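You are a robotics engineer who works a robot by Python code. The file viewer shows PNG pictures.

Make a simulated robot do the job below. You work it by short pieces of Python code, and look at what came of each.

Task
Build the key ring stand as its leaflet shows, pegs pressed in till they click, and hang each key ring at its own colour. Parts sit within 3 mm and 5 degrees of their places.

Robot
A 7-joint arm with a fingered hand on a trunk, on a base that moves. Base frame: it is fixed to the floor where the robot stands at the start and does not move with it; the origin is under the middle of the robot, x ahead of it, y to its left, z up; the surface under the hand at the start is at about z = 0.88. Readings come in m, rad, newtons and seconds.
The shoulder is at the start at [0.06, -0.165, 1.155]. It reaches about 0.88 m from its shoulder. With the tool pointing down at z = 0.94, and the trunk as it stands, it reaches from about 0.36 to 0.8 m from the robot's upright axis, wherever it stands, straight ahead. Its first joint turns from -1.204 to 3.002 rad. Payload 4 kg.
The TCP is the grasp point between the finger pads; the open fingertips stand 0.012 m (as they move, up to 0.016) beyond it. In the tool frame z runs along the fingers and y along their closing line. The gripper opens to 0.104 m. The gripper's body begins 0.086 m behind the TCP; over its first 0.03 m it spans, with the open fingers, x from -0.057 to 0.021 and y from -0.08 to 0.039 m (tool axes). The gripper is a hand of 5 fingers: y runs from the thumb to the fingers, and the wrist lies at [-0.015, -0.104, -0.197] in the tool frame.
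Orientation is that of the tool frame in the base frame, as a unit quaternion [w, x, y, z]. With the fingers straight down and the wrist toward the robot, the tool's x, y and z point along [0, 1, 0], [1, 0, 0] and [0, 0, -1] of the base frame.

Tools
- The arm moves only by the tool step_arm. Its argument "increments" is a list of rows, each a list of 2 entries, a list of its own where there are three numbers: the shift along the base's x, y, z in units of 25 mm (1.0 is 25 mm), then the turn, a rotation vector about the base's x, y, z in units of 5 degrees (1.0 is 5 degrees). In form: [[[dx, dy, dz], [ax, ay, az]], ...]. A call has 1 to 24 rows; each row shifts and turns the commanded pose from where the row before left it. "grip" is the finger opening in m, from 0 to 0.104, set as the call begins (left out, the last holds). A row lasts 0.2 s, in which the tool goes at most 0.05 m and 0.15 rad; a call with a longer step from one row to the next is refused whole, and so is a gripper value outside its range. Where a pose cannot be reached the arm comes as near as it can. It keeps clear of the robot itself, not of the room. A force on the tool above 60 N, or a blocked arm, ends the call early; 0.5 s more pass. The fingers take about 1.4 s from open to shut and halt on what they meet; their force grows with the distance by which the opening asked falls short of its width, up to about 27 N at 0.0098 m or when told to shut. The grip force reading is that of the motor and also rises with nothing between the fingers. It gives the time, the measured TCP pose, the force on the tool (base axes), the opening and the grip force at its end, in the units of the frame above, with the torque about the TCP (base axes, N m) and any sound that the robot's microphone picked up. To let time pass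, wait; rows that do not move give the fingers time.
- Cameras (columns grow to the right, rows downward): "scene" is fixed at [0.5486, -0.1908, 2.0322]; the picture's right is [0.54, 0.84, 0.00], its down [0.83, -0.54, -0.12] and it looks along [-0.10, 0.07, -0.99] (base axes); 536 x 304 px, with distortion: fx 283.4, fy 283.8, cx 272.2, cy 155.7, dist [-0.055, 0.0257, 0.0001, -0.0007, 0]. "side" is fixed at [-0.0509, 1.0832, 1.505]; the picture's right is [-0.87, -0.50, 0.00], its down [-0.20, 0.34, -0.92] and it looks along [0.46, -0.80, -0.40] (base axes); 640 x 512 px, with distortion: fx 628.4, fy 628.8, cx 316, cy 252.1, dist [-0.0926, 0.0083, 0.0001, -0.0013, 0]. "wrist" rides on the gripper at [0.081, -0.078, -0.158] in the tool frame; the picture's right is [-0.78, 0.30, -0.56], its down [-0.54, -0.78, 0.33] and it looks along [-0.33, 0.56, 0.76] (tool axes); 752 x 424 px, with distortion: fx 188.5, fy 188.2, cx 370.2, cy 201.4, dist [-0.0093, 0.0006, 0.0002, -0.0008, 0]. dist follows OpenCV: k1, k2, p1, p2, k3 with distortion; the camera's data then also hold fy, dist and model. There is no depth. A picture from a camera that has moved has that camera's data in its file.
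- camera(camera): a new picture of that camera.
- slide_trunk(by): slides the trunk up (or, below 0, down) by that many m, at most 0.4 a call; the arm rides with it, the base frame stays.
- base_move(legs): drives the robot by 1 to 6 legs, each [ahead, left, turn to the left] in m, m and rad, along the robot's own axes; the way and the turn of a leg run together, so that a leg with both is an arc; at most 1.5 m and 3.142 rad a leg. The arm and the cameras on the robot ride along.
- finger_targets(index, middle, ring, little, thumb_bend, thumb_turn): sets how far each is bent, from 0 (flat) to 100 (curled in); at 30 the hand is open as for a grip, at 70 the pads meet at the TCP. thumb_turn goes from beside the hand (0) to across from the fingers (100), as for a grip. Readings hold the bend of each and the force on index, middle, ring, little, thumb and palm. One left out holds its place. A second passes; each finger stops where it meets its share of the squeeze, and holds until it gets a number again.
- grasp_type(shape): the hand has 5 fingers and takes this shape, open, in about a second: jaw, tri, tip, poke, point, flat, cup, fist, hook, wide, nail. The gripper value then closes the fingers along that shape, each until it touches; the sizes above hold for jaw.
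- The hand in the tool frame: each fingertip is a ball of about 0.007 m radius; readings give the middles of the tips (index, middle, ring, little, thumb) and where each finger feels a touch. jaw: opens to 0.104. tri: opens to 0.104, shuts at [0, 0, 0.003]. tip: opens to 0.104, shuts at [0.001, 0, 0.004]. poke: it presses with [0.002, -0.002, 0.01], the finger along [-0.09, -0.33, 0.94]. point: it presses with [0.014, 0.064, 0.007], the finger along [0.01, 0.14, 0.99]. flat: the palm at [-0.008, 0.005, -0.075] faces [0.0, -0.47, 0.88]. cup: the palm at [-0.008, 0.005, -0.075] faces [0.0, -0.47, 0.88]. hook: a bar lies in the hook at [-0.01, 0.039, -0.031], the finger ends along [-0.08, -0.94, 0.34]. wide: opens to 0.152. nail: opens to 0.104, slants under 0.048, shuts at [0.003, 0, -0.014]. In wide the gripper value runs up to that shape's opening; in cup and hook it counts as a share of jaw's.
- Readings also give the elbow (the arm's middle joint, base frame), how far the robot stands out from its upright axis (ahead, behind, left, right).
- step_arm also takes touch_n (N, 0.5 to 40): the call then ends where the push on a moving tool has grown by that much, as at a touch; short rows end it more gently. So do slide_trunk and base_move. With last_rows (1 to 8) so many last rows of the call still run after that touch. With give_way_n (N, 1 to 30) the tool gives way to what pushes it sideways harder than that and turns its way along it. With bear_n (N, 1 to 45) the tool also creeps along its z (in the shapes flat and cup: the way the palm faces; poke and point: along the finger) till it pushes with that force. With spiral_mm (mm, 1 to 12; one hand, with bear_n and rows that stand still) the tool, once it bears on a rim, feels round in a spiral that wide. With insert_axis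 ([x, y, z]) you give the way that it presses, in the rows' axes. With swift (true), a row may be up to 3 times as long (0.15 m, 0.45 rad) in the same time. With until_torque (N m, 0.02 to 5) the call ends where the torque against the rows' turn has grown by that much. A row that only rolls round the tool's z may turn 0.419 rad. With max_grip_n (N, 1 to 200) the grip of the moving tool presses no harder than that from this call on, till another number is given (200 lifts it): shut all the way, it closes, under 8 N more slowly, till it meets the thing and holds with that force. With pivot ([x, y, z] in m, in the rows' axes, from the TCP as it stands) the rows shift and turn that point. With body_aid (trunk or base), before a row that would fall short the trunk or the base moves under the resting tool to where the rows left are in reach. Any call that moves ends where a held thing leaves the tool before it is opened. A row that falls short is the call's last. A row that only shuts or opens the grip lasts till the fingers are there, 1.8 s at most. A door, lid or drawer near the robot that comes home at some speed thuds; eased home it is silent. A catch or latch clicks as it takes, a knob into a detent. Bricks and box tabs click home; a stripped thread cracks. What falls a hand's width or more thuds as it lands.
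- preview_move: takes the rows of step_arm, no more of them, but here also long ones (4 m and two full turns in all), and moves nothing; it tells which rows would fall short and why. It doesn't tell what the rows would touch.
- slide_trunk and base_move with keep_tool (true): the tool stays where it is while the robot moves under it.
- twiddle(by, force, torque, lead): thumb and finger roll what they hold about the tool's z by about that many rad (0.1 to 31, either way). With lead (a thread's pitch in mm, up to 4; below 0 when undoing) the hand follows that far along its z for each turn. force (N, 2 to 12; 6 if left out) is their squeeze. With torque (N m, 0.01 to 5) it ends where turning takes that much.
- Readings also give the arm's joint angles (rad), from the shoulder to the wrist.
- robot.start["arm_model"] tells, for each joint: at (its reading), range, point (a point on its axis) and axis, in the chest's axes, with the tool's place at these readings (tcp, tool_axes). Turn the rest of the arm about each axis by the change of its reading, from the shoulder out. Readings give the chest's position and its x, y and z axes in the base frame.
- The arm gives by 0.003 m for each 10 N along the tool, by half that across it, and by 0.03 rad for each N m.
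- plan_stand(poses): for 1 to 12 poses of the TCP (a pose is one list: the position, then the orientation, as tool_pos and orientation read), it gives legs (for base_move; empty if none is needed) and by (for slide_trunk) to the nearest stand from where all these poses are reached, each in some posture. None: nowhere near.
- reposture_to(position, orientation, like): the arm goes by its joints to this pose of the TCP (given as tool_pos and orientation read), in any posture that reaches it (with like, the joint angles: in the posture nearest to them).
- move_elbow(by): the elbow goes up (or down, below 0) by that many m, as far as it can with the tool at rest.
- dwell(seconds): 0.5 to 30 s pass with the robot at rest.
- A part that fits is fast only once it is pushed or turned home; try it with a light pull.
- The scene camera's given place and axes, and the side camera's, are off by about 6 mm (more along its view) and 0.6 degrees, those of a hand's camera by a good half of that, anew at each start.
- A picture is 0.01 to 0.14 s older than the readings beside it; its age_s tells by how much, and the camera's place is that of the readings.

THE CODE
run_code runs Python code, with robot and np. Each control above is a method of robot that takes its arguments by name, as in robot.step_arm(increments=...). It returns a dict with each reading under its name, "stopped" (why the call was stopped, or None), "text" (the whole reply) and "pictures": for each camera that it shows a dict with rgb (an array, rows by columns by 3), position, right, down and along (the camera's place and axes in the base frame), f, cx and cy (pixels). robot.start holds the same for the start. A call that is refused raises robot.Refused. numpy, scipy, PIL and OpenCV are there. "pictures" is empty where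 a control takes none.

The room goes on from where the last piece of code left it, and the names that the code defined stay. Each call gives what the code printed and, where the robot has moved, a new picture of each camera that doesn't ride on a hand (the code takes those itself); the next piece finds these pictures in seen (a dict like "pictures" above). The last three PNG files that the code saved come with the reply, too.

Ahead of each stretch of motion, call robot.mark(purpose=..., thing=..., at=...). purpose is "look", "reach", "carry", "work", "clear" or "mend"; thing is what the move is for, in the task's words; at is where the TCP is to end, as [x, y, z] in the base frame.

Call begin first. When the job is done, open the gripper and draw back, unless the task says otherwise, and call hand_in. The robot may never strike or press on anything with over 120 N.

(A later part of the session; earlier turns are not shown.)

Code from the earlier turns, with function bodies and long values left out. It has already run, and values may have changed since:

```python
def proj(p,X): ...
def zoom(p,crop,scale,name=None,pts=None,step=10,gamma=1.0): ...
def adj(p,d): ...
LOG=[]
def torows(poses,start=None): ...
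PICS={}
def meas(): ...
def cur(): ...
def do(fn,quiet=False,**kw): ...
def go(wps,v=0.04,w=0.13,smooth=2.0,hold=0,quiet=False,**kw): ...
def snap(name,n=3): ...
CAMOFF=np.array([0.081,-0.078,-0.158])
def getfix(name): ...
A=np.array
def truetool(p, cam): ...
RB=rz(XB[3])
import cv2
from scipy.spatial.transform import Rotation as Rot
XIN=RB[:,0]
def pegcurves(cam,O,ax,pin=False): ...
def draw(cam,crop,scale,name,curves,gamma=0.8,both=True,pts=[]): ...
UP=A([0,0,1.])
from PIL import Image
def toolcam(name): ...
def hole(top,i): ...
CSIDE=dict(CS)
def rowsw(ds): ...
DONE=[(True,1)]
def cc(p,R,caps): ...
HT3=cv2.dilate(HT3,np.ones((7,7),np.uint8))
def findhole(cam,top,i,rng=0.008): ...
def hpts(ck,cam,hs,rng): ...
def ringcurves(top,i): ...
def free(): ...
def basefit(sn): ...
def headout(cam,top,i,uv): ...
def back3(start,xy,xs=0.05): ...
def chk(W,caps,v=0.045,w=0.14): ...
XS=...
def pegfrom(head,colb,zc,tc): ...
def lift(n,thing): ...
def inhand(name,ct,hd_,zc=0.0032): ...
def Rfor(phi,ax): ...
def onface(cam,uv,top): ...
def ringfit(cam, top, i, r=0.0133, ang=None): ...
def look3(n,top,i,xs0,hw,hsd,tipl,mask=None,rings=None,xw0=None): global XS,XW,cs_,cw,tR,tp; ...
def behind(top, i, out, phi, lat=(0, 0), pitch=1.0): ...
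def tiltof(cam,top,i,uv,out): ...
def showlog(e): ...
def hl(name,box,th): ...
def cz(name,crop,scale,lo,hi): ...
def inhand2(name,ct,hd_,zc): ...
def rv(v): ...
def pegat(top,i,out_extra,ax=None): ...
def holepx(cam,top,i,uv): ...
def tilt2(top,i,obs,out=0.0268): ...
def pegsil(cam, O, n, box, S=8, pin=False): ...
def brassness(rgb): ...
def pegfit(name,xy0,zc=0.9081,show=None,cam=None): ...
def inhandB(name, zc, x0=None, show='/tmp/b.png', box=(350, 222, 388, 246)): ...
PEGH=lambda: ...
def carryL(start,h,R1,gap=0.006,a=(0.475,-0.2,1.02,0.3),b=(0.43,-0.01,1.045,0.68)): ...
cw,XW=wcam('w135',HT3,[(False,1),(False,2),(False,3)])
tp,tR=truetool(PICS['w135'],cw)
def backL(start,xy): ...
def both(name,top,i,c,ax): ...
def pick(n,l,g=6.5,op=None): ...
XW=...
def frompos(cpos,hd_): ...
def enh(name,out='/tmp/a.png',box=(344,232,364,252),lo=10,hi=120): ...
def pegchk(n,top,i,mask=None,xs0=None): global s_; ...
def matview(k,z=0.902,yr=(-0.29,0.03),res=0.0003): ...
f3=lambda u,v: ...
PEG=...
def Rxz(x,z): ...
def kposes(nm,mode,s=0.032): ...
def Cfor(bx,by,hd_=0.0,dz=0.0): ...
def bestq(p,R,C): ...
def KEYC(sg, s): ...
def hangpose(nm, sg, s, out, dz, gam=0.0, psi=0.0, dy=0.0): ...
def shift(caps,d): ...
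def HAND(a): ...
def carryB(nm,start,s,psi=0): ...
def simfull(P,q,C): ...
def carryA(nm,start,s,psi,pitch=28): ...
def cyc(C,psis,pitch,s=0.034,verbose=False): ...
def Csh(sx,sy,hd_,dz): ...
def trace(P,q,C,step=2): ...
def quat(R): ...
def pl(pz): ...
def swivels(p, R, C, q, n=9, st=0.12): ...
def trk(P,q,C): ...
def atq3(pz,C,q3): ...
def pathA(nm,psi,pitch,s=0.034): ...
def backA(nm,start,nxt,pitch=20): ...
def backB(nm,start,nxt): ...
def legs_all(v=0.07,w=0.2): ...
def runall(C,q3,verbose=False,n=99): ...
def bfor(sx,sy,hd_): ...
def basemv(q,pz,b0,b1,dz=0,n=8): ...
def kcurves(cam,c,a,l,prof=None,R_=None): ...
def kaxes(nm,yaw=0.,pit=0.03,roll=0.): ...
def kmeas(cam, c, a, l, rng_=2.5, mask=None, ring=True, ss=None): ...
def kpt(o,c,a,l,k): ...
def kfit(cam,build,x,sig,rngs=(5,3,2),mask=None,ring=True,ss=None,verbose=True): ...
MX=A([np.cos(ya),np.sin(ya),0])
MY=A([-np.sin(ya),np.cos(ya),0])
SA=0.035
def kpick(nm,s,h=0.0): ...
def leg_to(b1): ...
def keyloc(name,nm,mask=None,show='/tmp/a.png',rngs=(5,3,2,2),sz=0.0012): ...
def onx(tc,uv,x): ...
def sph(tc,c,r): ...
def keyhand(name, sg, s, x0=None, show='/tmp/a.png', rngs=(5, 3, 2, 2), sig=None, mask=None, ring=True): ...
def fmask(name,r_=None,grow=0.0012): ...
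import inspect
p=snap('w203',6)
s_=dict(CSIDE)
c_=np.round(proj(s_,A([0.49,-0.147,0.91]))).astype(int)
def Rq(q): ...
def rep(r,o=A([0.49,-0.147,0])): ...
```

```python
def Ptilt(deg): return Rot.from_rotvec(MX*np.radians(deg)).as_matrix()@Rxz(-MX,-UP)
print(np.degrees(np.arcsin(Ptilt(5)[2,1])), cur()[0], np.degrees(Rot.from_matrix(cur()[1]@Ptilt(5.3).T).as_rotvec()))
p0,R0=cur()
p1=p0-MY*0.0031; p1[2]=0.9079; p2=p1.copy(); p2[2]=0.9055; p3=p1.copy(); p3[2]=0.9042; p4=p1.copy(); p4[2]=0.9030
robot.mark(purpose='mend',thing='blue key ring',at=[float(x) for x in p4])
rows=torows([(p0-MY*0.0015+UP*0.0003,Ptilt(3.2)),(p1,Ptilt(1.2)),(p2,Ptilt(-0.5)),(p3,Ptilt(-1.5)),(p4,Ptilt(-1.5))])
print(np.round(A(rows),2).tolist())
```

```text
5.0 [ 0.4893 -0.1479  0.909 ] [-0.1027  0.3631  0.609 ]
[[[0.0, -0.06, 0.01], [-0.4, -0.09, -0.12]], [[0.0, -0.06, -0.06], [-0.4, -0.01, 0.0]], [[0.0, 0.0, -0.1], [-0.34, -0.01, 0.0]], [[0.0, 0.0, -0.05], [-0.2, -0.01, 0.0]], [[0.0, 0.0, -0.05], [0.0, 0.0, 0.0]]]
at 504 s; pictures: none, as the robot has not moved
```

```python
print(meas()[0],cur()[0],[ (l[2]['tool_pos']) for l in LOG[-6:]])
print(LOG[-1][1])
```

```text
[ 0.4893 -0.1479  0.909 ] [ 0.4893 -0.1479  0.909 ] [[0.4912, -0.1515, 0.9054], [0.4909, -0.1473, 0.9105], [0.4908, -0.1475, 0.9104], [0.4901, -0.1466, 0.9085], [0.4917, -0.1468, 0.9082], [0.4914, -0.1469, 0.9081]]
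{'increments': [[[0.0, 0.0, -0.036000000000000004], [0, 0, 0]], [[0.0, 0.0, -0.036000000000000004], [0, 0, 0]], [[0.0, 0.0, -0.036000000000000004], [0, 0, 0]], [[0.0, 0.0, -0.036000000000000004], [0, 0, 0]], [[0.0, 0.0, -0.036000000000000004], [0, 0, 0]], [[0.0, 0.0, -0.036000000000000004], [0, 0, 0]], [[0.0, 0.0, -0.036000000000000004], [0, 0, 0]]], 'touch_n': 3.0}
at 504 s; pictures: none, as the robot has not moved
```

```python
for k in list(PICS)[-40:]:
    p=PICS[k]
    if 'tool' in p and 'r' in p:
        pt,Rt=p['tool']; d=A(p['r']['tool_pos'])-pt
        print(k,np.round(d*1000,1),np.round(Rt.T@d*1000,1),np.round(np.degrees(Rot.from_matrix(Rt.T@Rq(p['r']['orientation'])).as_rotvec()),2))
print(CAMOFF)
```

```text
w179 [ 1.2  1.6 -0.4] [0.6 1.5 1.2] [ 0.06 -0.06  0.04]
w180 [ 2.2  1.7 -2.8] [2.9 1.4 2.3] [ 0.11 -0.1   0.01]
w181 [1.1 1.9 0.1] [0.1 1.9 1.2] [-0.06 -0.04  0.01]
w182 [ 1.6  0.8 -1.3] [1.4 0.6 1.7] [-0.04 -0.04 -0.07]
w183 [ 3.1  1.  -1.9] [1.9 0.8 3.1] [-0.03  0.05 -0.08]
w184 [ 1.5  1.6 -1.8] [1.9 1.4 1.6] [-0.12 -0.1   0.04]
w185 [ 1.2  0.4 -2.6] [2.6 0.2 1.3] [-0.19 -0.07 -0.08]
w186 [0.3 1.2 0.6] [-0.5  1.3  0.3] [ 0.1  -0.12 -0.03]
w187 [0.2 1.2 0.6] [-0.5  1.3  0.3] [ 0.06 -0.1   0.03]
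w188 [ 1.1  0.8 -1.8] [1.8 0.6 1.2] [ 0.05  0.01 -0.13]
w189 [ 1.2  0.9 -1.8] [1.9 0.7 1.2] [ 0.   -0.02 -0.06]
w190 [ 1.7  1.8 -0.5] [0.6 1.7 1.7] [ 0.07 -0.07  0.02]
w191 [ 0.9  1.7 -1.4] [1.5 1.6 1. ] [-0.07 -0.08  0.01]
w192 [ 1.1  1.9 -1. ] [-1.2  1.8  0.9] [-0.1   0.01 -0.03]
w193 [-0.3  1.6 -3.9] [0.3 1.6 3.9] [-0.03  0.01  0.07]
w194 [ 1.9  1.8 -0.9] [-2.   1.7  0.9] [ 0.    0.   -0.03]
w195 [ 2.4  1.8 -2.1] [-2.4  1.7  2.1] [ 0.15 -0.11  0.06]
w196 [ 1.4  0.4 -2.1] [-1.4  0.4  2.1] [-0.02 -0.06 -0.  ]
w197 [ 1.4  0.4 -2.1] [-1.4  0.4  2.1] [-0.02 -0.06 -0.  ]
w198 [ 2.5  0.5 -2.2] [-2.5  0.2  2.2] [-0.04 -0.1   0.05]
w199 [ 2.1  0.1 -1.6] [-2.1 -0.1  1.6] [ 0.   -0.1  -0.11]
w200 [ 0.5  1.9 -2. ] [-0.6  1.8  2.1] [ 0.02 -0.11 -0.09]
w201 [ 0.5  2.  -2. ] [-0.6  1.9  2.1] [ 0.02 -0.1  -0.1 ]
w202 [ 2.1  1.  -0.9] [-2.1  0.8  1. ] [-0.07 -0.12 -0.11]
w203 [ 2.1  1.  -0.9] [-2.1  0.8  1. ] [-0.07 -0.12 -0.11]
[ 0.081 -0.078 -0.158]
at 504 s; pictures: none, as the robot has not moved
```

```python
p0,R0=cur()
def Rt_(d): return Rot.from_rotvec(MX*np.radians(d)).as_matrix()@R0
q=lambda dy,dz:p0+MY*dy/1000+UP*dz/1000
robot.mark(purpose='mend',thing='blue key ring',at=[float(x) for x in q(-3.1,-5)])
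rows=torows([(q(-1.5,0.3),Rt_(-2.1)),(q(-3.1,-0.2),Rt_(-4.1)),(q(-3.1,-2.0),Rt_(-5.6)),(q(-3.1,-3.3),Rt_(-6.8)),(q(-3.1,-4.3),Rt_(-6.8)),(q(-3.1,-5.2),Rt_(-6.8))])
r=do('step_arm',increments=rows,touch_n=3.0); rep(r)
p=snap('w204',5); zoom(p,(300,170,420,280),8,'/tmp/a.png',gamma=0.7)
```

```text
t 505.6 | stopped stopped in row 6: the force on the tool changed by as much as was asked; the commanded pose now lies on the row's line, as far along as the tool got | tool_pos [0.4905, -0.1496, 0.9059] | ft_force [-0.1, 0.0, 0.4] | moment [-0.03, -0.01, 0.0] | width 0.0155 | grip_force 0.0 | finger forces [0.4, 0.0, 0.1, 0.0, 0.2, 0.0] | joint angles [1.0, 0.953, -0.593, 0.963, 1.641, -1.689, -1.405] | elbow [0.1905, -0.261, 1.0594]
    touch : [[0.0051, 0.0172, 0.0109], None, None, None, None]
    stopped in row 6 : the force on the tool changed by as much as was asked; the commanded pose now lies on the row's line, as far along as the tool got
   t 505.6 tilt -1.4 TCP (-2.6,905.9) w 0.0155 F [-0.1, 0.0, 0.4] [0.4, 0.0, 0.1, 0.0, 0.2, 0.0]
     tips (10.9,901.9) (11.5,901.5) (-16.6,902.8) tool [[13.7, 3.7], [14.1, 4.0], [-13.9, 3.4]] touch [(0, '(14.3,894.6)')]
at 506 s; pictures: scene, side, a.png
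```

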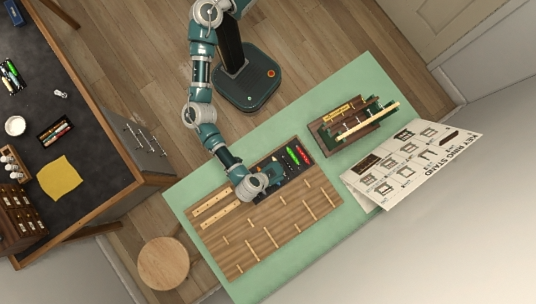

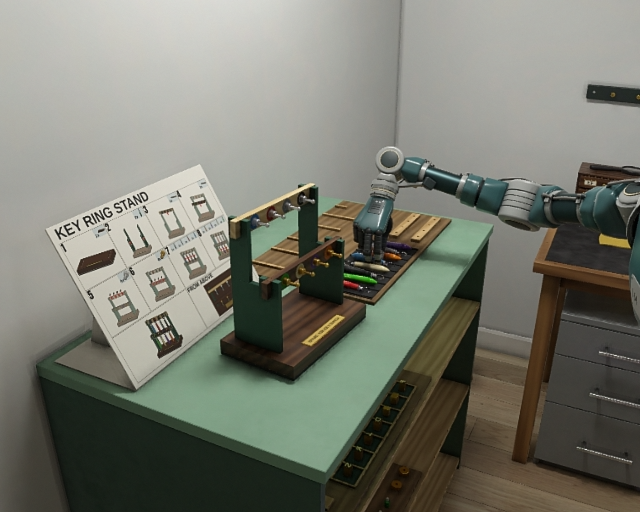

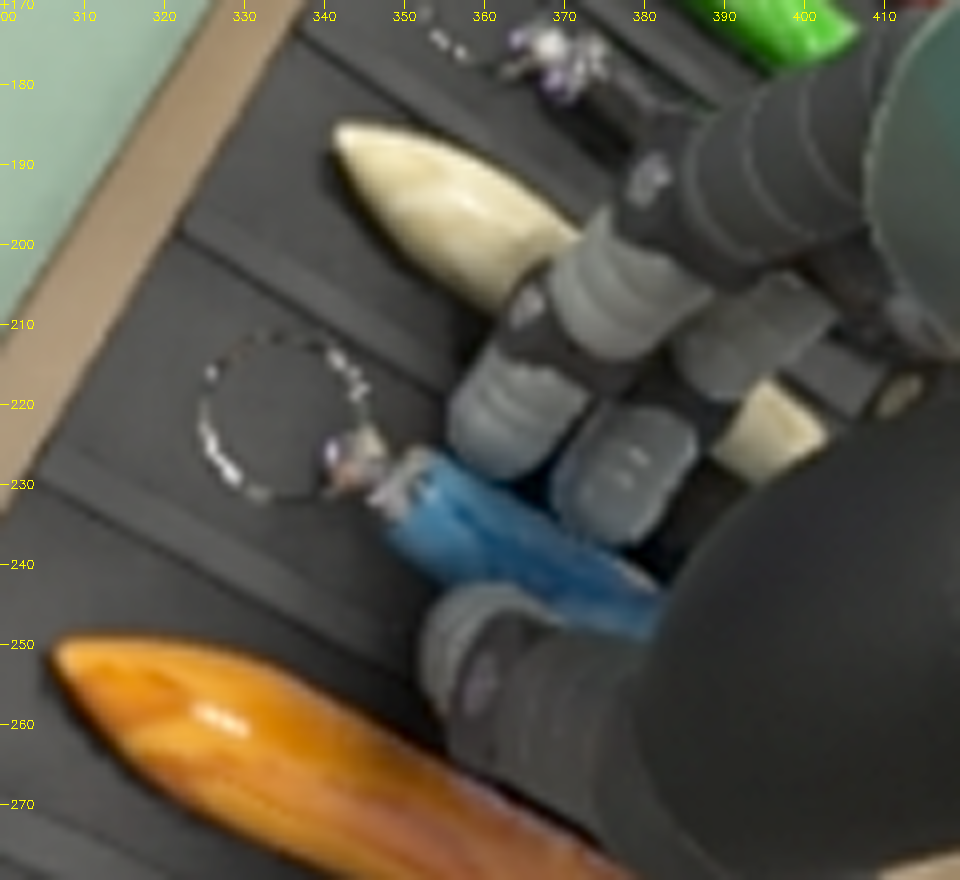

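```python
p0,R0=cur()
robot.mark(purpose='mend',thing='blue key ring',at=[float(x) for x in q(-5.2,-3)])
rows=torows([(q(-2.0,0.7),R0),(q(-4.2,0.6),R0),(q(-5.2,-0.3),R0),(q(-5.2,-1.3),R0),(q(-5.2,-2.2),R0),(q(-5.2,-3.0),R0)])
r=do('step_arm',increments=rows); rep(r)
p=snap('w205',5); zoom(p,(300,170,420,280),8,'/tmp/a.png',gamma=0.7)
```

```text
t 507.5 | stopped None | tool_pos [0.4899, -0.1557, 0.9039] | ft_force [-0.2, 0.3, 4.9] | moment [-0.03, 0.0, 0.0] | width 0.0125 | grip_force 1.8 | finger forces [0.7, 0.9, 0.0, 0.0, 5.1, 0.1] | joint angles [1.002, 0.953, -0.592, 0.942, 1.637, -1.691, -1.424] | elbow [0.1891, -0.2629, 1.059]
    touch : [[0.0087, 0.0057, 0.004], [-0.0091, 0.0071, 0.0039], None, None, [-0.0005, -0.0111, 0.0078]]
   t 507.5 tilt -1.3 TCP (-8.7,903.9) w 0.0125 F [-0.2, 0.3, 4.9] [0.7, 0.9, 0.0, 0.0, 5.1, 0.1]
     tips (3.1,899.0) (3.8,899.6) (-21.7,901.4) tool [[12.0, 4.6], [12.5, 4.0], [-13.0, 2.8]] touch [(0, '(-3.2,899.8)'), (1, '(-1.6,899.8)'), (4, '(-20.0,896.3)')]
at 508 s; pictures: scene, side, a.png
```

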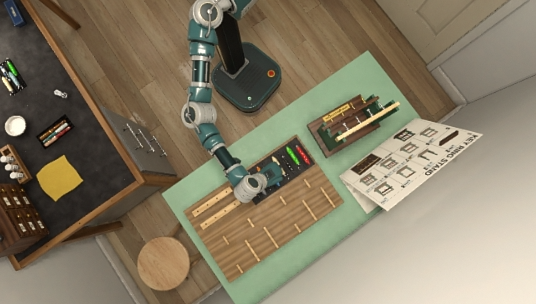

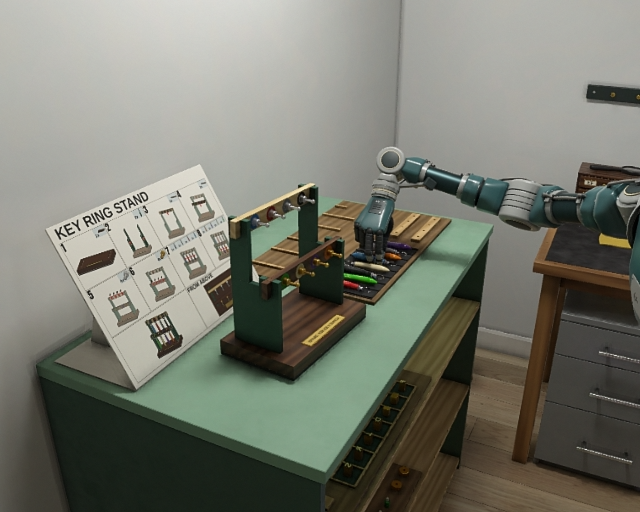

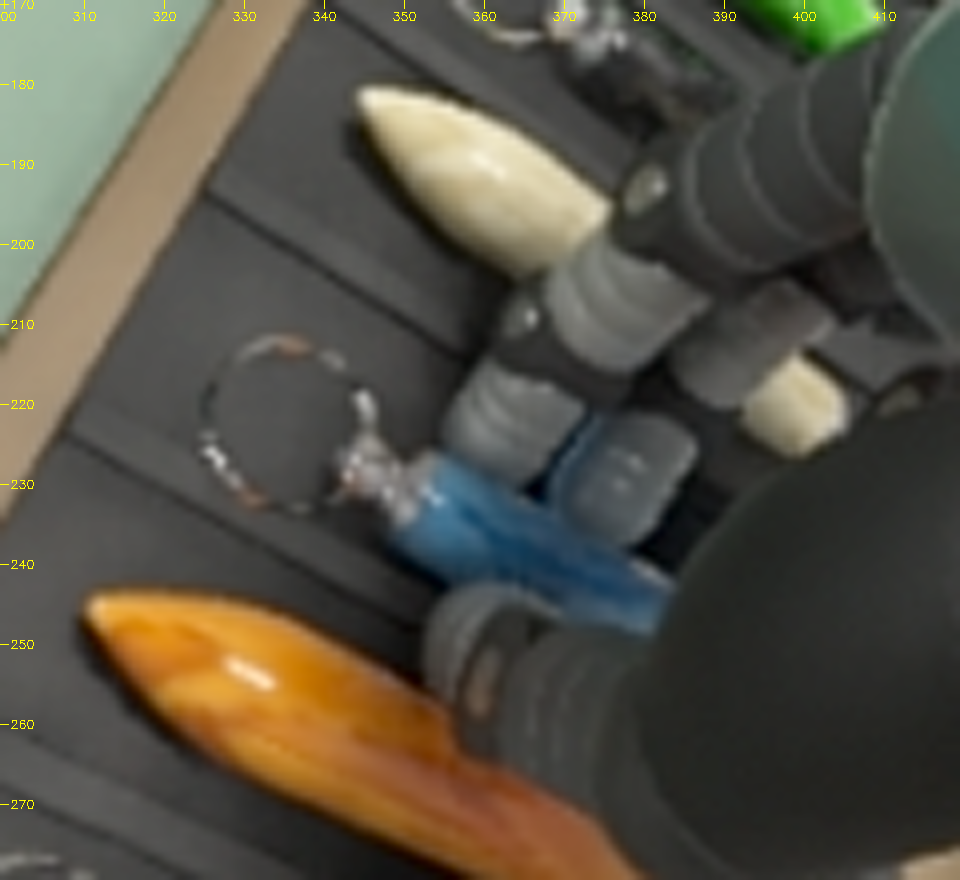

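```python
Z=[[0,0,0],[0,0,0]]
r=do('step_arm',increments=[Z],grip=0.0,max_grip_n=7.5); rep(r)
p0,R0=cur()
robot.mark(purpose='carry',thing='blue key ring',at=[float(x) for x in q(1,8)])
r=do('step_arm',increments=rowsw([[0,0,2],[0,0.3,3],[0,0.7,3]])); rep(r)
p=snap('w206',5); zoom(p,(300,170,420,280),8,'/tmp/a.png',gamma=0.7)
r=do('dwell',seconds=1.5); rep(r)
s_=dict(CSIDE); s_['rgb']=getfix('s')['rgb']
zoom(s_,(c_[0]-60,c_[1]-50,c_[0]+60,c_[1]+40),8,'/tmp/b.png',gamma=0.7)
```

```text
t 508.3 | stopped None | tool_pos [0.4902, -0.156, 0.9035] | ft_force [-1.1, -1.9, 3.8] | moment [-0.08, 0.02, 0.01] | width 0.0139 | grip_force 8.2 | finger forces [2.6, 2.6, 0.0, 0.0, 8.0, 0.0] | joint angles [1.002, 0.953, -0.592, 0.942, 1.635, -1.691, -1.426] | elbow [0.1877, -0.2616, 1.0556]
    mean force : [-0.84, -0.66, 3.67]
    touch : [[0.0082, 0.005, 0.0043], [-0.0085, 0.0058, 0.0026], None, None, [0.0003, -0.0085, 0.006]]
   t 508.3 tilt -1.4 TCP (-9.0,903.5) w 0.0139 F [-1.1, -1.9, 3.8] [2.6, 2.6, 0.0, 0.0, 8.0, 0.0]
     tips (2.5,900.7) (3.2,900.2) (-22.1,902.1) tool [[11.7, 2.5], [12.2, 3.0], [-13.1, 1.7]] touch [(0, '(-4.2,899.1)'), (1, '(-3.2,900.8)'), (4, '(-17.6,897.7)')]
t 509.3 | stopped None | tool_pos [0.4912, -0.1544, 0.9099] | ft_force [-0.4, -0.1, 0.1] | moment [0.03, -0.02, 0.02] | width 0.0117 | grip_force 7.8 | finger forces [2.7, 2.8, 0.1, 0.0, 4.9, 0.0] | joint angles [1.012, 0.953, -0.59, 0.948, 1.637, -1.703, -1.414] | elbow [0.1909, -0.2635, 1.0602]
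    touch : [[0.0082, 0.0061, 0.0042], [-0.008, 0.0064, 0.004], None, None, [0.0002, -0.0073, 0.0052]]
   t 509.3 tilt -1.3 TCP (-7.4,909.9) w 0.0117 F [-0.4, -0.1, 0.1] [2.7, 2.8, 0.1, 0.0, 4.9, 0.0]
     tips (4.1,907.2) (4.8,906.6) (-20.5,907.3) tool [[11.7, 2.5], [12.2, 3.0], [-13.0, 2.9]] touch [(0, '(-1.5,905.6)'), (1, '(-1.0,905.7)'), (4, '(-14.8,904.9)')]
t 510.8 | stopped None | tool_pos [0.4918, -0.1529, 0.909] | ft_force [0.9, -0.1, -0.3] | moment [-0.02, 0.03, -0.01] | width 0.0117 | grip_force 7.0 | finger forces [2.6, 2.8, 0.0, 0.0, 4.9, 0.0] | joint angles [1.012, 0.953, -0.59, 0.948, 1.635, -1.702, -1.412] | elbow [0.1908, -0.2603, 1.0618]
    mean force : [0.0, 0.02, -0.23]
    touch : [[0.0076, 0.006, 0.0047], [-0.0094, 0.0059, 0.0033], None, None, [0.0, -0.0064, 0.004]]
   t 510.8 tilt -1.3 TCP (-5.9,909.0) w 0.0117 F [0.9, -0.1, -0.3] [2.6, 2.8, 0.0, 0.0, 4.9, 0.0]
     tips (5.6,906.3) (6.3,905.7) (-19.0,906.4) tool [[11.7, 2.5], [12.2, 3.0], [-13.0, 2.9]] touch [(0, '(-0.1,904.2)'), (1, '(-0.0,905.5)'), (4, '(-12.4,905.1)')]
at 511 s; pictures: scene, side, a.png, b.png
```

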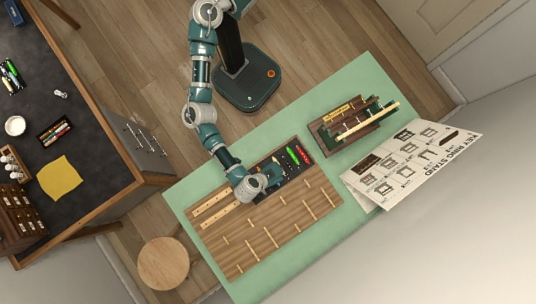

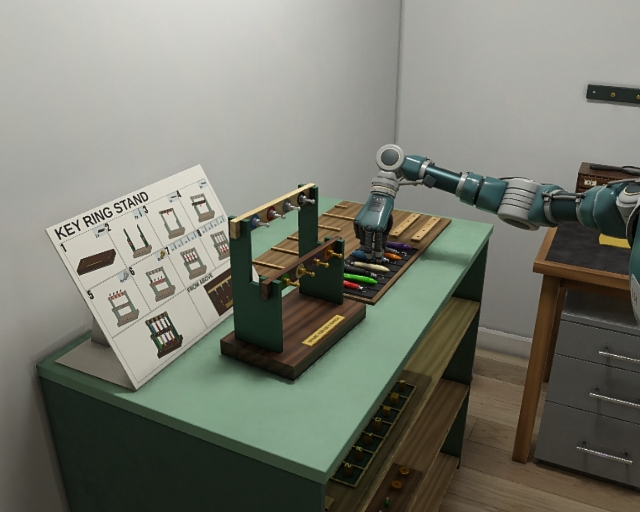

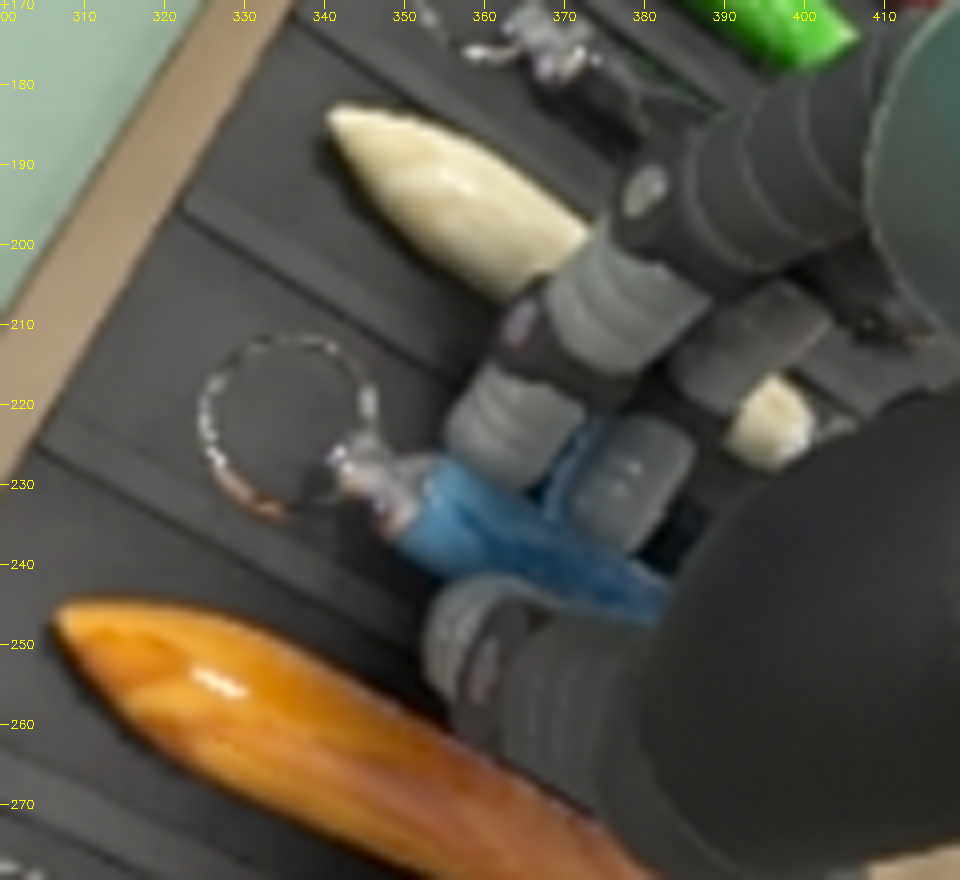

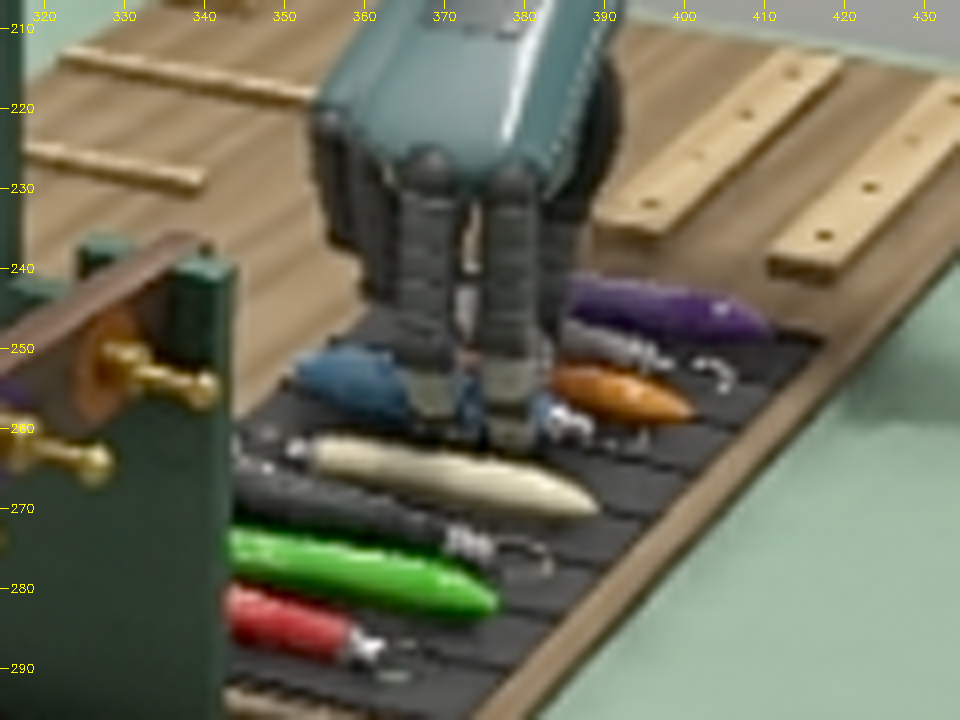

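```python
p=snap('w207',6)
for n_ in('w206','w207'):
    x,b=keyhand(n_,1,SA,x0=[0,-0.0022,0.0055,0,0.03,0],mask=fmask(n_))
```

```text
n body 3 ring 20, med res 0.17 px
w206 grip pt mm [-1.3 -2.5  5.2] yaw,pitch,roll deg [-1.1  1.4 -6.9] ring [33.7 -3.3  4.3]
n body 4 ring 20, med res 0.19 px
w207 grip pt mm [-1.5 -2.6  5.1] yaw,pitch,roll deg [-0.9  0.8 -6.7] ring [33.5 -3.2  4.7]
at 511 s; pictures: a.png
```

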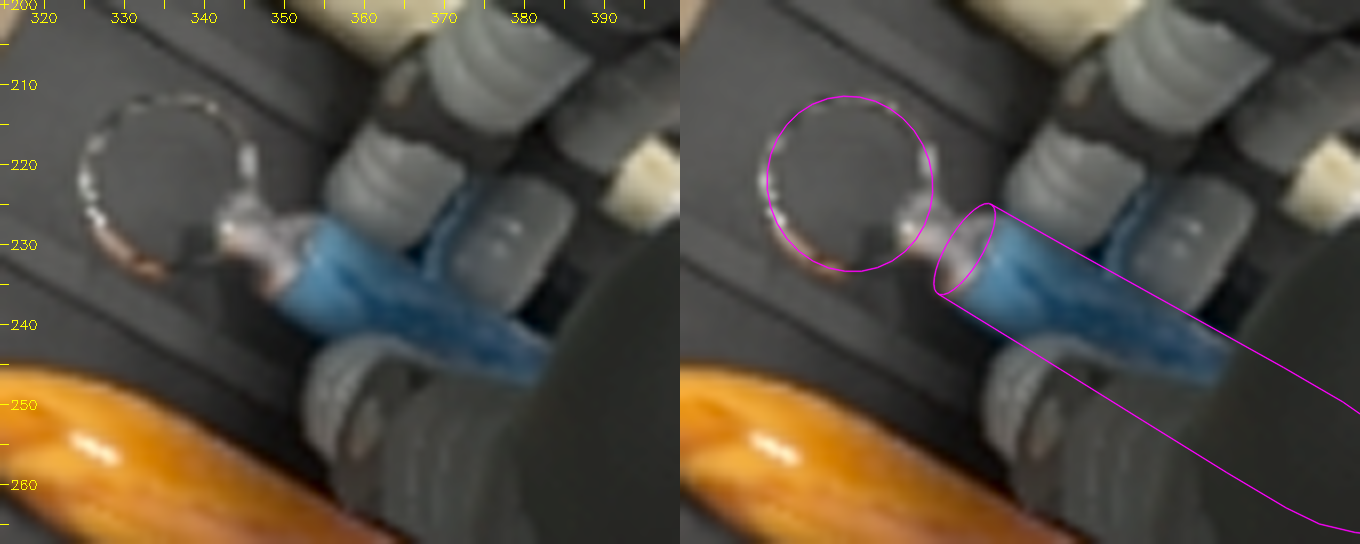

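```python
for n_ in('w206','w207'):
  for r0 in(-0.5,0.0,0.3):
    x,b=keyhand(n_,1,SA,x0=[0,-0.0022,0.0055,0,0.03,r0],mask=fmask(n_),sig=[0.003,0.002,0.0015,0.03,0.04,1.0],rngs=(4,3,3,2,2),show='/tmp/a.png' if r0==-0.5 else None)
tc=toolcam('w207'); print(tc['position'])
```

```text
n body 3 ring 21, med res 0.19 px
w206 grip pt mm [-1.5 -2.4  5.6] yaw,pitch,roll deg [-0.7  1.  -7.6] ring [33.5 -2.9  5. ]
n body 3 ring 21, med res 0.19 px
w206 grip pt mm [-1.5 -2.4  5.6] yaw,pitch,roll deg [-0.7  1.  -7.5] ring [33.5 -2.9  5. ]
n body 3 ring 22, med res 0.13 px
w206 grip pt mm [-1.7 -2.4  5.5] yaw,pitch,roll deg [-0.6  0.4 -6.2] ring [33.3 -2.8  5.3]
n body 4 ring 20, med res 0.22 px
w207 grip pt mm [-1.6 -2.4  5.6] yaw,pitch,roll deg [-0.9  1.  -8. ] ring [33.4 -3.   5.1]
n body 4 ring 20, med res 0.22 px
w207 grip pt mm [-1.6 -2.4  5.6] yaw,pitch,roll deg [-0.9  1.  -8.1] ring [33.4 -3.   5. ]
n body 3 ring 22, med res 0.15 px
w207 grip pt mm [-1.7 -2.3  5.5] yaw,pitch,roll deg [-0.7  0.3 -6. ] ring [33.3 -2.8  5.4]
[ 0.0793 -0.0777 -0.1568]
at 511 s; pictures: a.png
```

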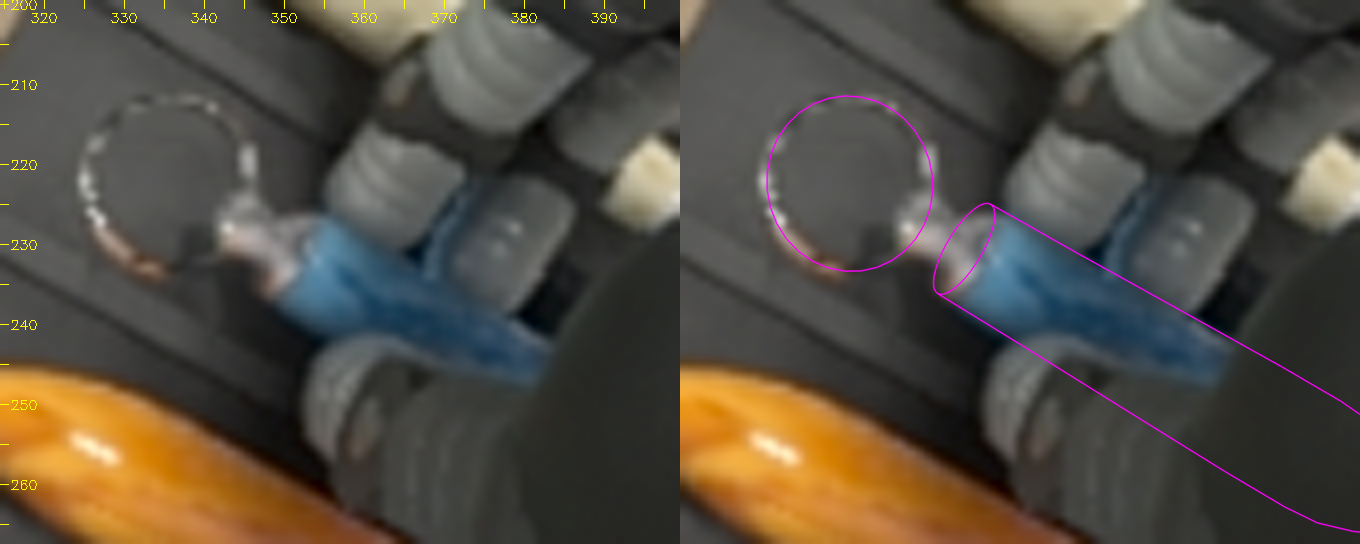

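```python
INH={'blue':A([0.0334,-0.003,0.0051])}
def hp(nm,out,dz,gam=0.,psi=0.,dy=0.,rc=None,sg=1):
    R=Rot.from_rotvec(UP*np.radians(psi)).as_matrix()@Rot.from_rotvec(-RB[:,1]*np.radians(gam)).as_matrix()@Rxz(sg*UP,XIN)
    return hole(*PEG[nm])-XIN*out+UP*dz+RB[:,1]*dy-R@(INH[nm] if rc is None else rc),R
W=carryA('blue',cur(),0.0334,8,pitch=20)
for w_ in W: print(np.round(w_[0],3),np.round(w_[1][:,2],2))
caps=HAND(0.012)+KEYC(1,0.0334)
oo,cl=chk(W,caps)
for pose in [hp('blue',0.05,0.034,7,8),hp('blue',0.047,0.015,7,8),hp('blue',0.037,0.002,3,8),hp('blue',0.028,0.002,1,8),hp('blue',0.019,0.002,0,8),hp('blue',0.019,-0.007,-3,8)]:
    print(np.round(pose[0],4),cc(*pose,HAND(0.012)),cc(*pose,KEYC(1,0.0334)))
```

```text
[ 0.489 -0.154  0.947] [ 0.01 -0.02 -1.  ]
[ 0.455 -0.014  1.045] [ 0.34  0.01 -0.94]
[0.44  0.224 1.139] [ 0.96  0.26 -0.12]
[0.479 0.274 1.131] [0.99 0.1  0.12]
31 err 0.0001 margin 0.21 [0.054 0.089 0.177] [ 0.96 -0.11 -0.87  1.32 -1.09 -1.79  2.74] elbow [0.187 0.075 0.971]
[22.1, 39.1, 55.8, 65.2, 73.4, 81.7, 90.0, 98.0, 106.1, 107.0, 91.9, 77.6, 64.2, 48.6, 29.6, 19.2, 20.1, 19.1, 18.8, 11.5, 7.8, 18.4, 22.7, 26.3, 30.7, 27.0, 20.5, 17.2, 15.7, 9.3, 7.2]
[0.4795 0.273  1.1307] {'sides': 30.5, 'base': 149.0, 'top': 36.0, 'low': 40.2, 'table': 155.8, 'pegs': 8.0} {'sides': 29.7, 'base': 150.6, 'top': 35.7, 'low': 17.8, 'table': 181.3, 'pegs': 6.7}
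[0.4825 0.2729 1.1117] {'sides': 27.8, 'base': 129.8, 'top': 34.9, 'low': 27.3, 'table': 136.8, 'pegs': 7.8} {'sides': 22.2, 'base': 131.6, 'top': 35.7, 'low': 8.5, 'table': 162.3, 'pegs': 6.7}
[0.4902 0.2722 1.0988] {'sides': 21.3, 'base': 122.8, 'top': 27.7, 'low': 19.7, 'table': 137.6, 'pegs': 11.8} {'sides': 20.6, 'base': 118.0, 'top': 29.2, 'low': 8.5, 'table': 148.6, 'pegs': 3.4}
[0.498  0.2718 1.099 ] {'sides': 15.5, 'base': 125.8, 'top': 19.7, 'low': 14.7, 'table': 144.5, 'pegs': 12.8} {'sides': 22.0, 'base': 117.9, 'top': 20.9, 'low': 14.6, 'table': 148.5, 'pegs': 1.2}
[0.5064 0.2714 1.0991] {'sides': 10.8, 'base': 127.4, 'top': 11.6, 'low': 7.9, 'table': 148.1, 'pegs': 12.2} {'sides': 18.6, 'base': 117.8, 'top': 12.2, 'low': 22.2, 'table': 148.5, 'pegs': 1.2}
[0.5047 0.2712 1.0904] {'sides': 11.8, 'base': 123.6, 'top': 17.5, 'low': 9.6, 'table': 149.7, 'pegs': 8.4} {'sides': 18.6, 'base': 109.0, 'top': 14.0, 'low': 17.7, 'table': 139.6, 'pegs': -1.8}
at 511 s; pictures: none, as the robot has not moved
```

```python
e,Re=hp('blue',0.054,0.034,7,8); W[-1]=(e,Re,0.6)
robot.mark(purpose='carry',thing='blue key ring',at=[float(x) for x in hp('blue',0.019,-0.007,-3,8)[0]])
r=go(W,v=0.045,w=0.14); rep(r)
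p=snap('w208',6); PICS['s208']=getfix('s')
x,b=keyhand('w208',1,SA,x0=[-0.0016,-0.0024,0.0056,0,0.02,-0.14],mask=fmask('w208'),sig=[0.003,0.002,0.0015,0.03,0.04,0.3],rngs=(4,3,2,2))
zoom(p,(270,130,450,300),5,'/tmp/b.png',gamma=0.7)
```

```text
t 514.6 | stopped None | tool_pos [0.4542, 0.0322, 1.0603] | ft_force [-0.8, 0.0, -0.4] | moment [0.0, -0.01, 0.01] | width 0.0119 | grip_force 7.5 | finger forces [2.5, 2.8, 0.0, 0.1, 4.9, 0.1] | joint angles [0.815, 0.892, -0.55, 2.192, 0.323, -1.587, 1.204] | elbow [0.1797, -0.2528, 1.0159]
    touch : [[0.0093, 0.0061, 0.0043], [-0.0089, 0.0059, 0.0039], None, None, [0.0001, -0.0078, 0.0047]]
t 518.7 | stopped None | tool_pos [0.4796, 0.2757, 1.127] | ft_force [0.6, 0.2, -0.3] | moment [0.0, 0.0, -0.02] | width 0.0119 | grip_force 7.1 | finger forces [2.4, 2.6, 0.0, 0.0, 4.8, 0.0] | joint angles [1.011, -0.065, -0.967, 1.337, -0.988, -1.864, 2.782] | elbow [0.1967, 0.0623, 0.9855]
    touch : [[0.0093, 0.0059, 0.0042], [-0.009, 0.0059, 0.0042], None, None, [-0.0001, -0.0076, 0.0048]]
   err mm [ 1.4  2.4 -0.4] deg [-0.18 -0.04 -0.07]
   t 518.7 tilt -0.1 TCP (422.8,1127.0) w 0.0119 F [0.6, 0.2, -0.3] [2.4, 2.6, 0.0, 0.0, 4.8, 0.0]
     tips (411.4,1136.9) (410.9,1119.4) (435.6,1127.1) tool [[11.6, 3.1], [12.2, 3.0], [-12.6, 2.6]] touch [(0, '(417.1,1136.7)'), (1, '(417.3,1118.6)'), (4, '(430.7,1127.5)')]
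n body 5 ring 12, med res 0.29 px
w208 grip pt mm [-0.4 -2.6  5.9] yaw,pitch,roll deg [ 0.   2.2 18.8] ring [34.6 -2.3  4.6]
at 519 s; pictures: scene, side, a.png, b.png
```

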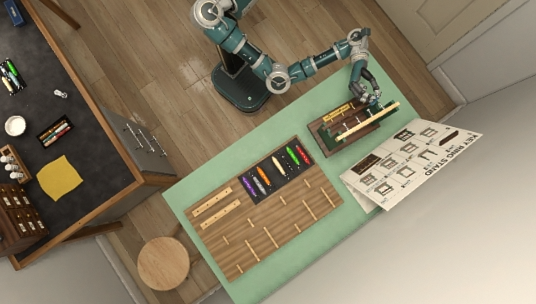

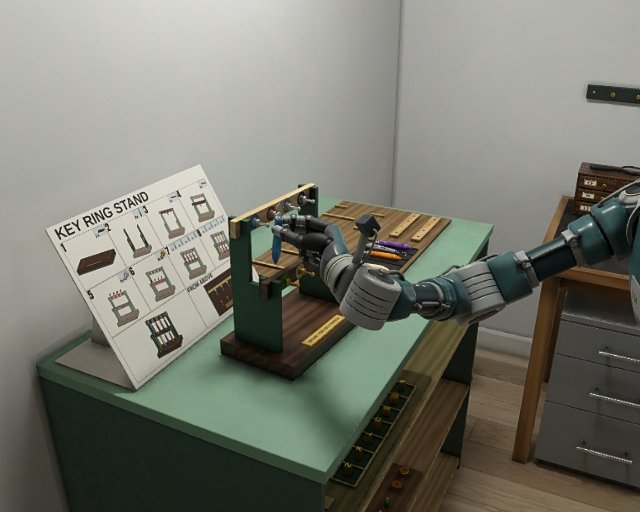

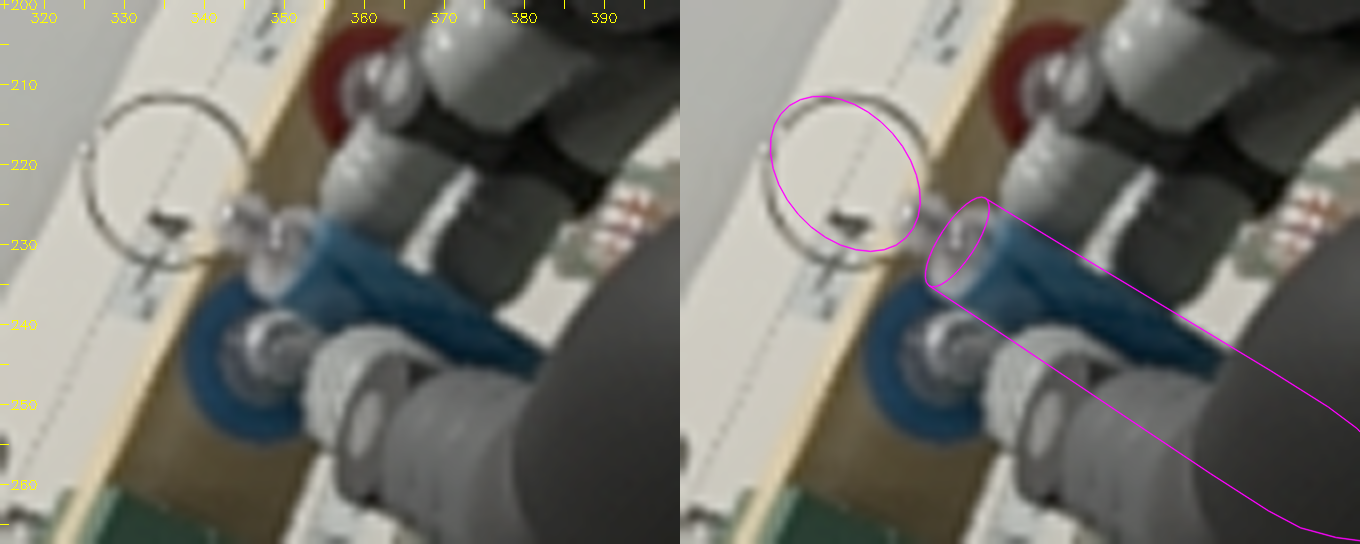

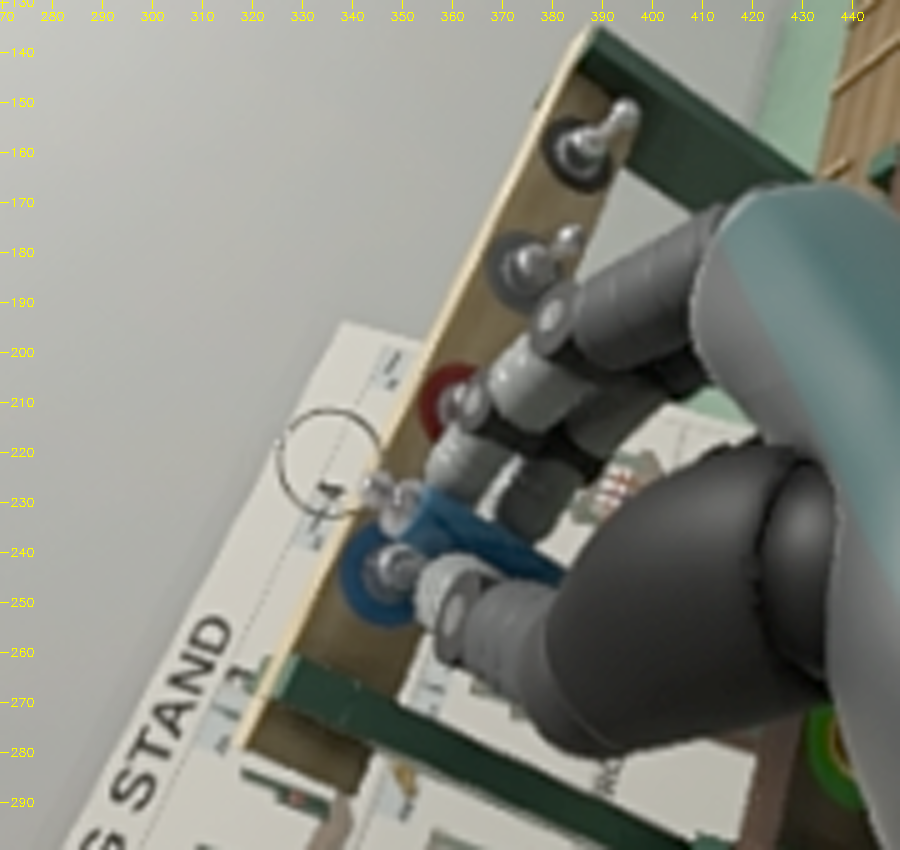

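```python
x,b=keyhand('w208',1,SA,x0=[-0.0016,-0.0024,0.0056,0,0.02,-0.14],mask=fmask('w208'),sig=[0.003,0.002,0.0015,0.03,0.04,0.3],rngs=(3,3,2,2),ring='any',show='/tmp/b.png')
INH['blue']=b[0]
print(np.round(XW*1000,1),np.round(XS*1000,1),DONE)
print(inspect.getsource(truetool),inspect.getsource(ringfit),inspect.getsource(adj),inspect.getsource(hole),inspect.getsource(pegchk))
Image.fromarray(np.where(fmask('w208')[...,None],PICS['w208']['rgb']//3,PICS['w208']['rgb'])).save('/tmp/c.png')
```

```text
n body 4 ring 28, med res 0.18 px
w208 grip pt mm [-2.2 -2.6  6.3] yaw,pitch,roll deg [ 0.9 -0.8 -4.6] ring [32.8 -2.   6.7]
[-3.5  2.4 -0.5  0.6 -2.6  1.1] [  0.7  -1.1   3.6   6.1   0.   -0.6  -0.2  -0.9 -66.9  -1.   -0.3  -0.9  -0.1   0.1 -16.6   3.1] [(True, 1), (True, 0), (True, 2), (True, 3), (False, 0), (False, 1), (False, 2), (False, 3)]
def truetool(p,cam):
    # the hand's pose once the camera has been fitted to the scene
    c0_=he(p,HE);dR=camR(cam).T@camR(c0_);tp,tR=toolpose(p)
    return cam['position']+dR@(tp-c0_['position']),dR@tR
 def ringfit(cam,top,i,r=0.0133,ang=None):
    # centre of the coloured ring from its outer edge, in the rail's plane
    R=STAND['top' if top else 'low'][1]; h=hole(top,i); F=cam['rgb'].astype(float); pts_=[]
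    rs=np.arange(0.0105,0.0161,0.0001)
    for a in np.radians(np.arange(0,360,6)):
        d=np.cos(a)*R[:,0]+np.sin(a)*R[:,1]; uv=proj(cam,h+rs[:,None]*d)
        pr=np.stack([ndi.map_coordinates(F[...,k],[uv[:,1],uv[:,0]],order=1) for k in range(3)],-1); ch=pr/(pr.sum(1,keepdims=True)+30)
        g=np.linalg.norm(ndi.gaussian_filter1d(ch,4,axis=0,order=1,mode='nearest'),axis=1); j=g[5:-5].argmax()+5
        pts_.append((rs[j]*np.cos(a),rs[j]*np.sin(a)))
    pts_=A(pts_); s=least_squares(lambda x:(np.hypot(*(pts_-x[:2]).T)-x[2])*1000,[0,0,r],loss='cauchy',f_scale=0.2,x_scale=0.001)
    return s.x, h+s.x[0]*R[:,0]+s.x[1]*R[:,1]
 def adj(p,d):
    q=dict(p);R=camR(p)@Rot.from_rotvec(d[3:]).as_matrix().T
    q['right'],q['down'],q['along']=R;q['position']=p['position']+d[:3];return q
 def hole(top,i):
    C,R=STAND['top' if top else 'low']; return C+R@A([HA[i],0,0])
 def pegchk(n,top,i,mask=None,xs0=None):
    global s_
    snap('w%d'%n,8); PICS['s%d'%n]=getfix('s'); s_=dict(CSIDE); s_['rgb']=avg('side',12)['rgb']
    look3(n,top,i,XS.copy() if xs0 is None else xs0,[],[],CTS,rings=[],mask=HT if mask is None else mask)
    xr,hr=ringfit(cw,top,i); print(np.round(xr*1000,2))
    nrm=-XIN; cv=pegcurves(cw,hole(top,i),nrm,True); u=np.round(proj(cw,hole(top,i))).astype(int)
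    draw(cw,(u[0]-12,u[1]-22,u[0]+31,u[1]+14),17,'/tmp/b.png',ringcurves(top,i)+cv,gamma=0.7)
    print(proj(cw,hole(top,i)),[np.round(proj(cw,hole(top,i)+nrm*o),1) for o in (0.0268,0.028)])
at 519 s; pictures: b.png, c.png
```

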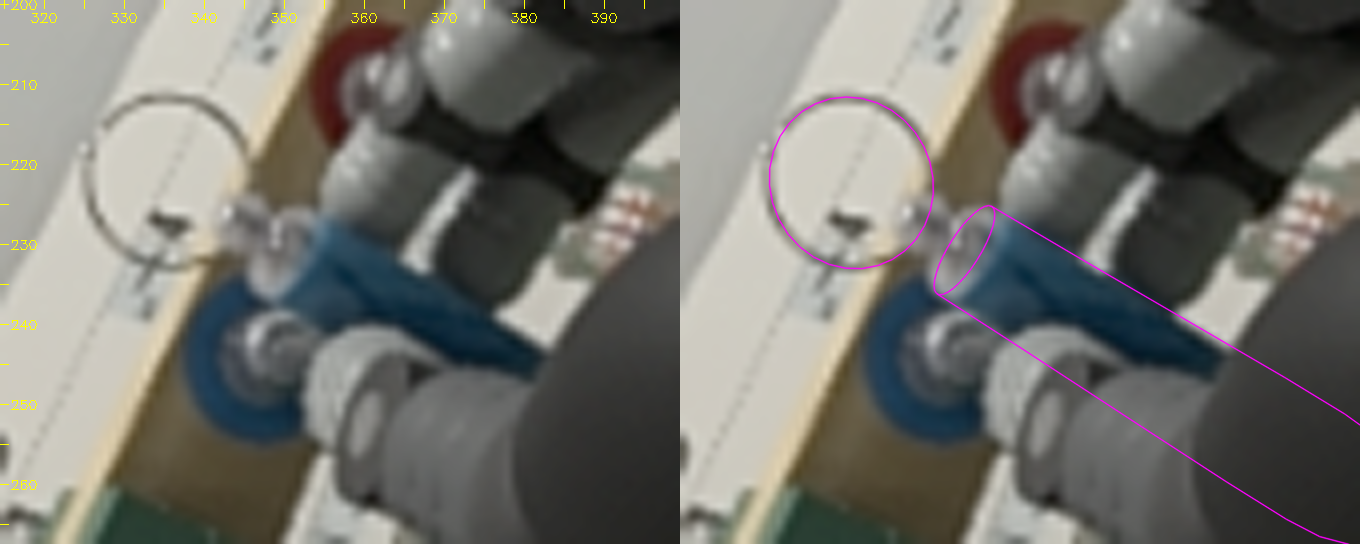

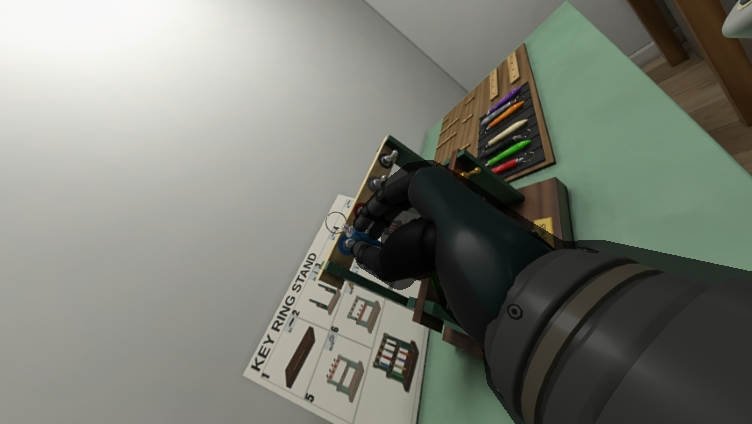

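```python
INH['blue']=A([0.0332,-0.0026,0.0056])
def kmask(name,rc,sg=1):
    tc=toolcam(name); m=fmask(name).astype(np.uint8)
    a,b=rc-A([sg*0.010,0,0]),rc-A([sg*0.10,0,0])
    cv2.fillConvexPoly(m,cv2.convexHull(np.round(np.vstack([proj(tc,sph(tc,a,0.007)),proj(tc,sph(tc,b,0.009))])).astype(np.int32)),1)
    return (m>0)|(HT3>0)
XS0=XS.copy(); XW0=XW.copy()
def hlook(n,nm,sg=1,rings=None,keep=True,crop=(310,180,400,280)):
    global XS
    top,i=PEG[nm]
    rel=look3(n,top,i,XS0.copy(),[],[],INH[nm],mask=kmask('w%d'%n,INH[nm],sg),rings=rings,xw0=XW.copy())
    cv=[]
    for j in range(4): cv+=ringcurves(top,j)+pegcurves(cw,hole(top,j),-XIN,True)
    draw(cw,crop,7,'/tmp/a.png',cv,gamma=0.7)
    print('ring: out %.1f dy %.1f dz %.1f'%(-1000*XIN@(tp+tR@INH[nm]-hole(top,i)),1000*RB[:,1]@(tp+tR@INH[nm]-hole(top,i)),1000*(tp+tR@INH[nm]-hole(top,i))[2]))
    return tp+tR@INH[nm]-hole(top,i)
rel=hlook(208,'blue',crop=(310,140,410,290))
print(RB,XIN)
```

```text
pt res []
{('w', 'L'): (42, 0.11), ('w', 'R'): (56, 0.22), ('w', 'top'): (101, 0.48), ('w', 'low'): (39, 0.16), ('w', 'base'): (27, 0.17), ('s', 'L'): (129, 0.21), ('s', 'R'): (24, 0.17), ('s', 'top'): (84, 0.42), ('s', 'low'): (46, 0.24), ('s', 'base'): (50, 0.23)}
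cam [-1.7  6.5  0.6  1.6  2.8 -1.9] tilts [ -0.2  -8.6   0.3 -10.9] top [ 3.  -2.2 -1.4 -5.4 78.  -9.1] low [  1.6   1.5  -1.3  21.  -13.2  28.9]
tip rel [-58.   10.6  35.3]
ring: out 58.0 dy 10.6 dz 35.3
[[ 0.9992  0.0398  0.    ]
 [-0.0398  0.9992  0.    ]
 [ 0.      0.      1.    ]] [ 0.9992 -0.0398  0.    ]
at 519 s; pictures: c.png, a.png
```

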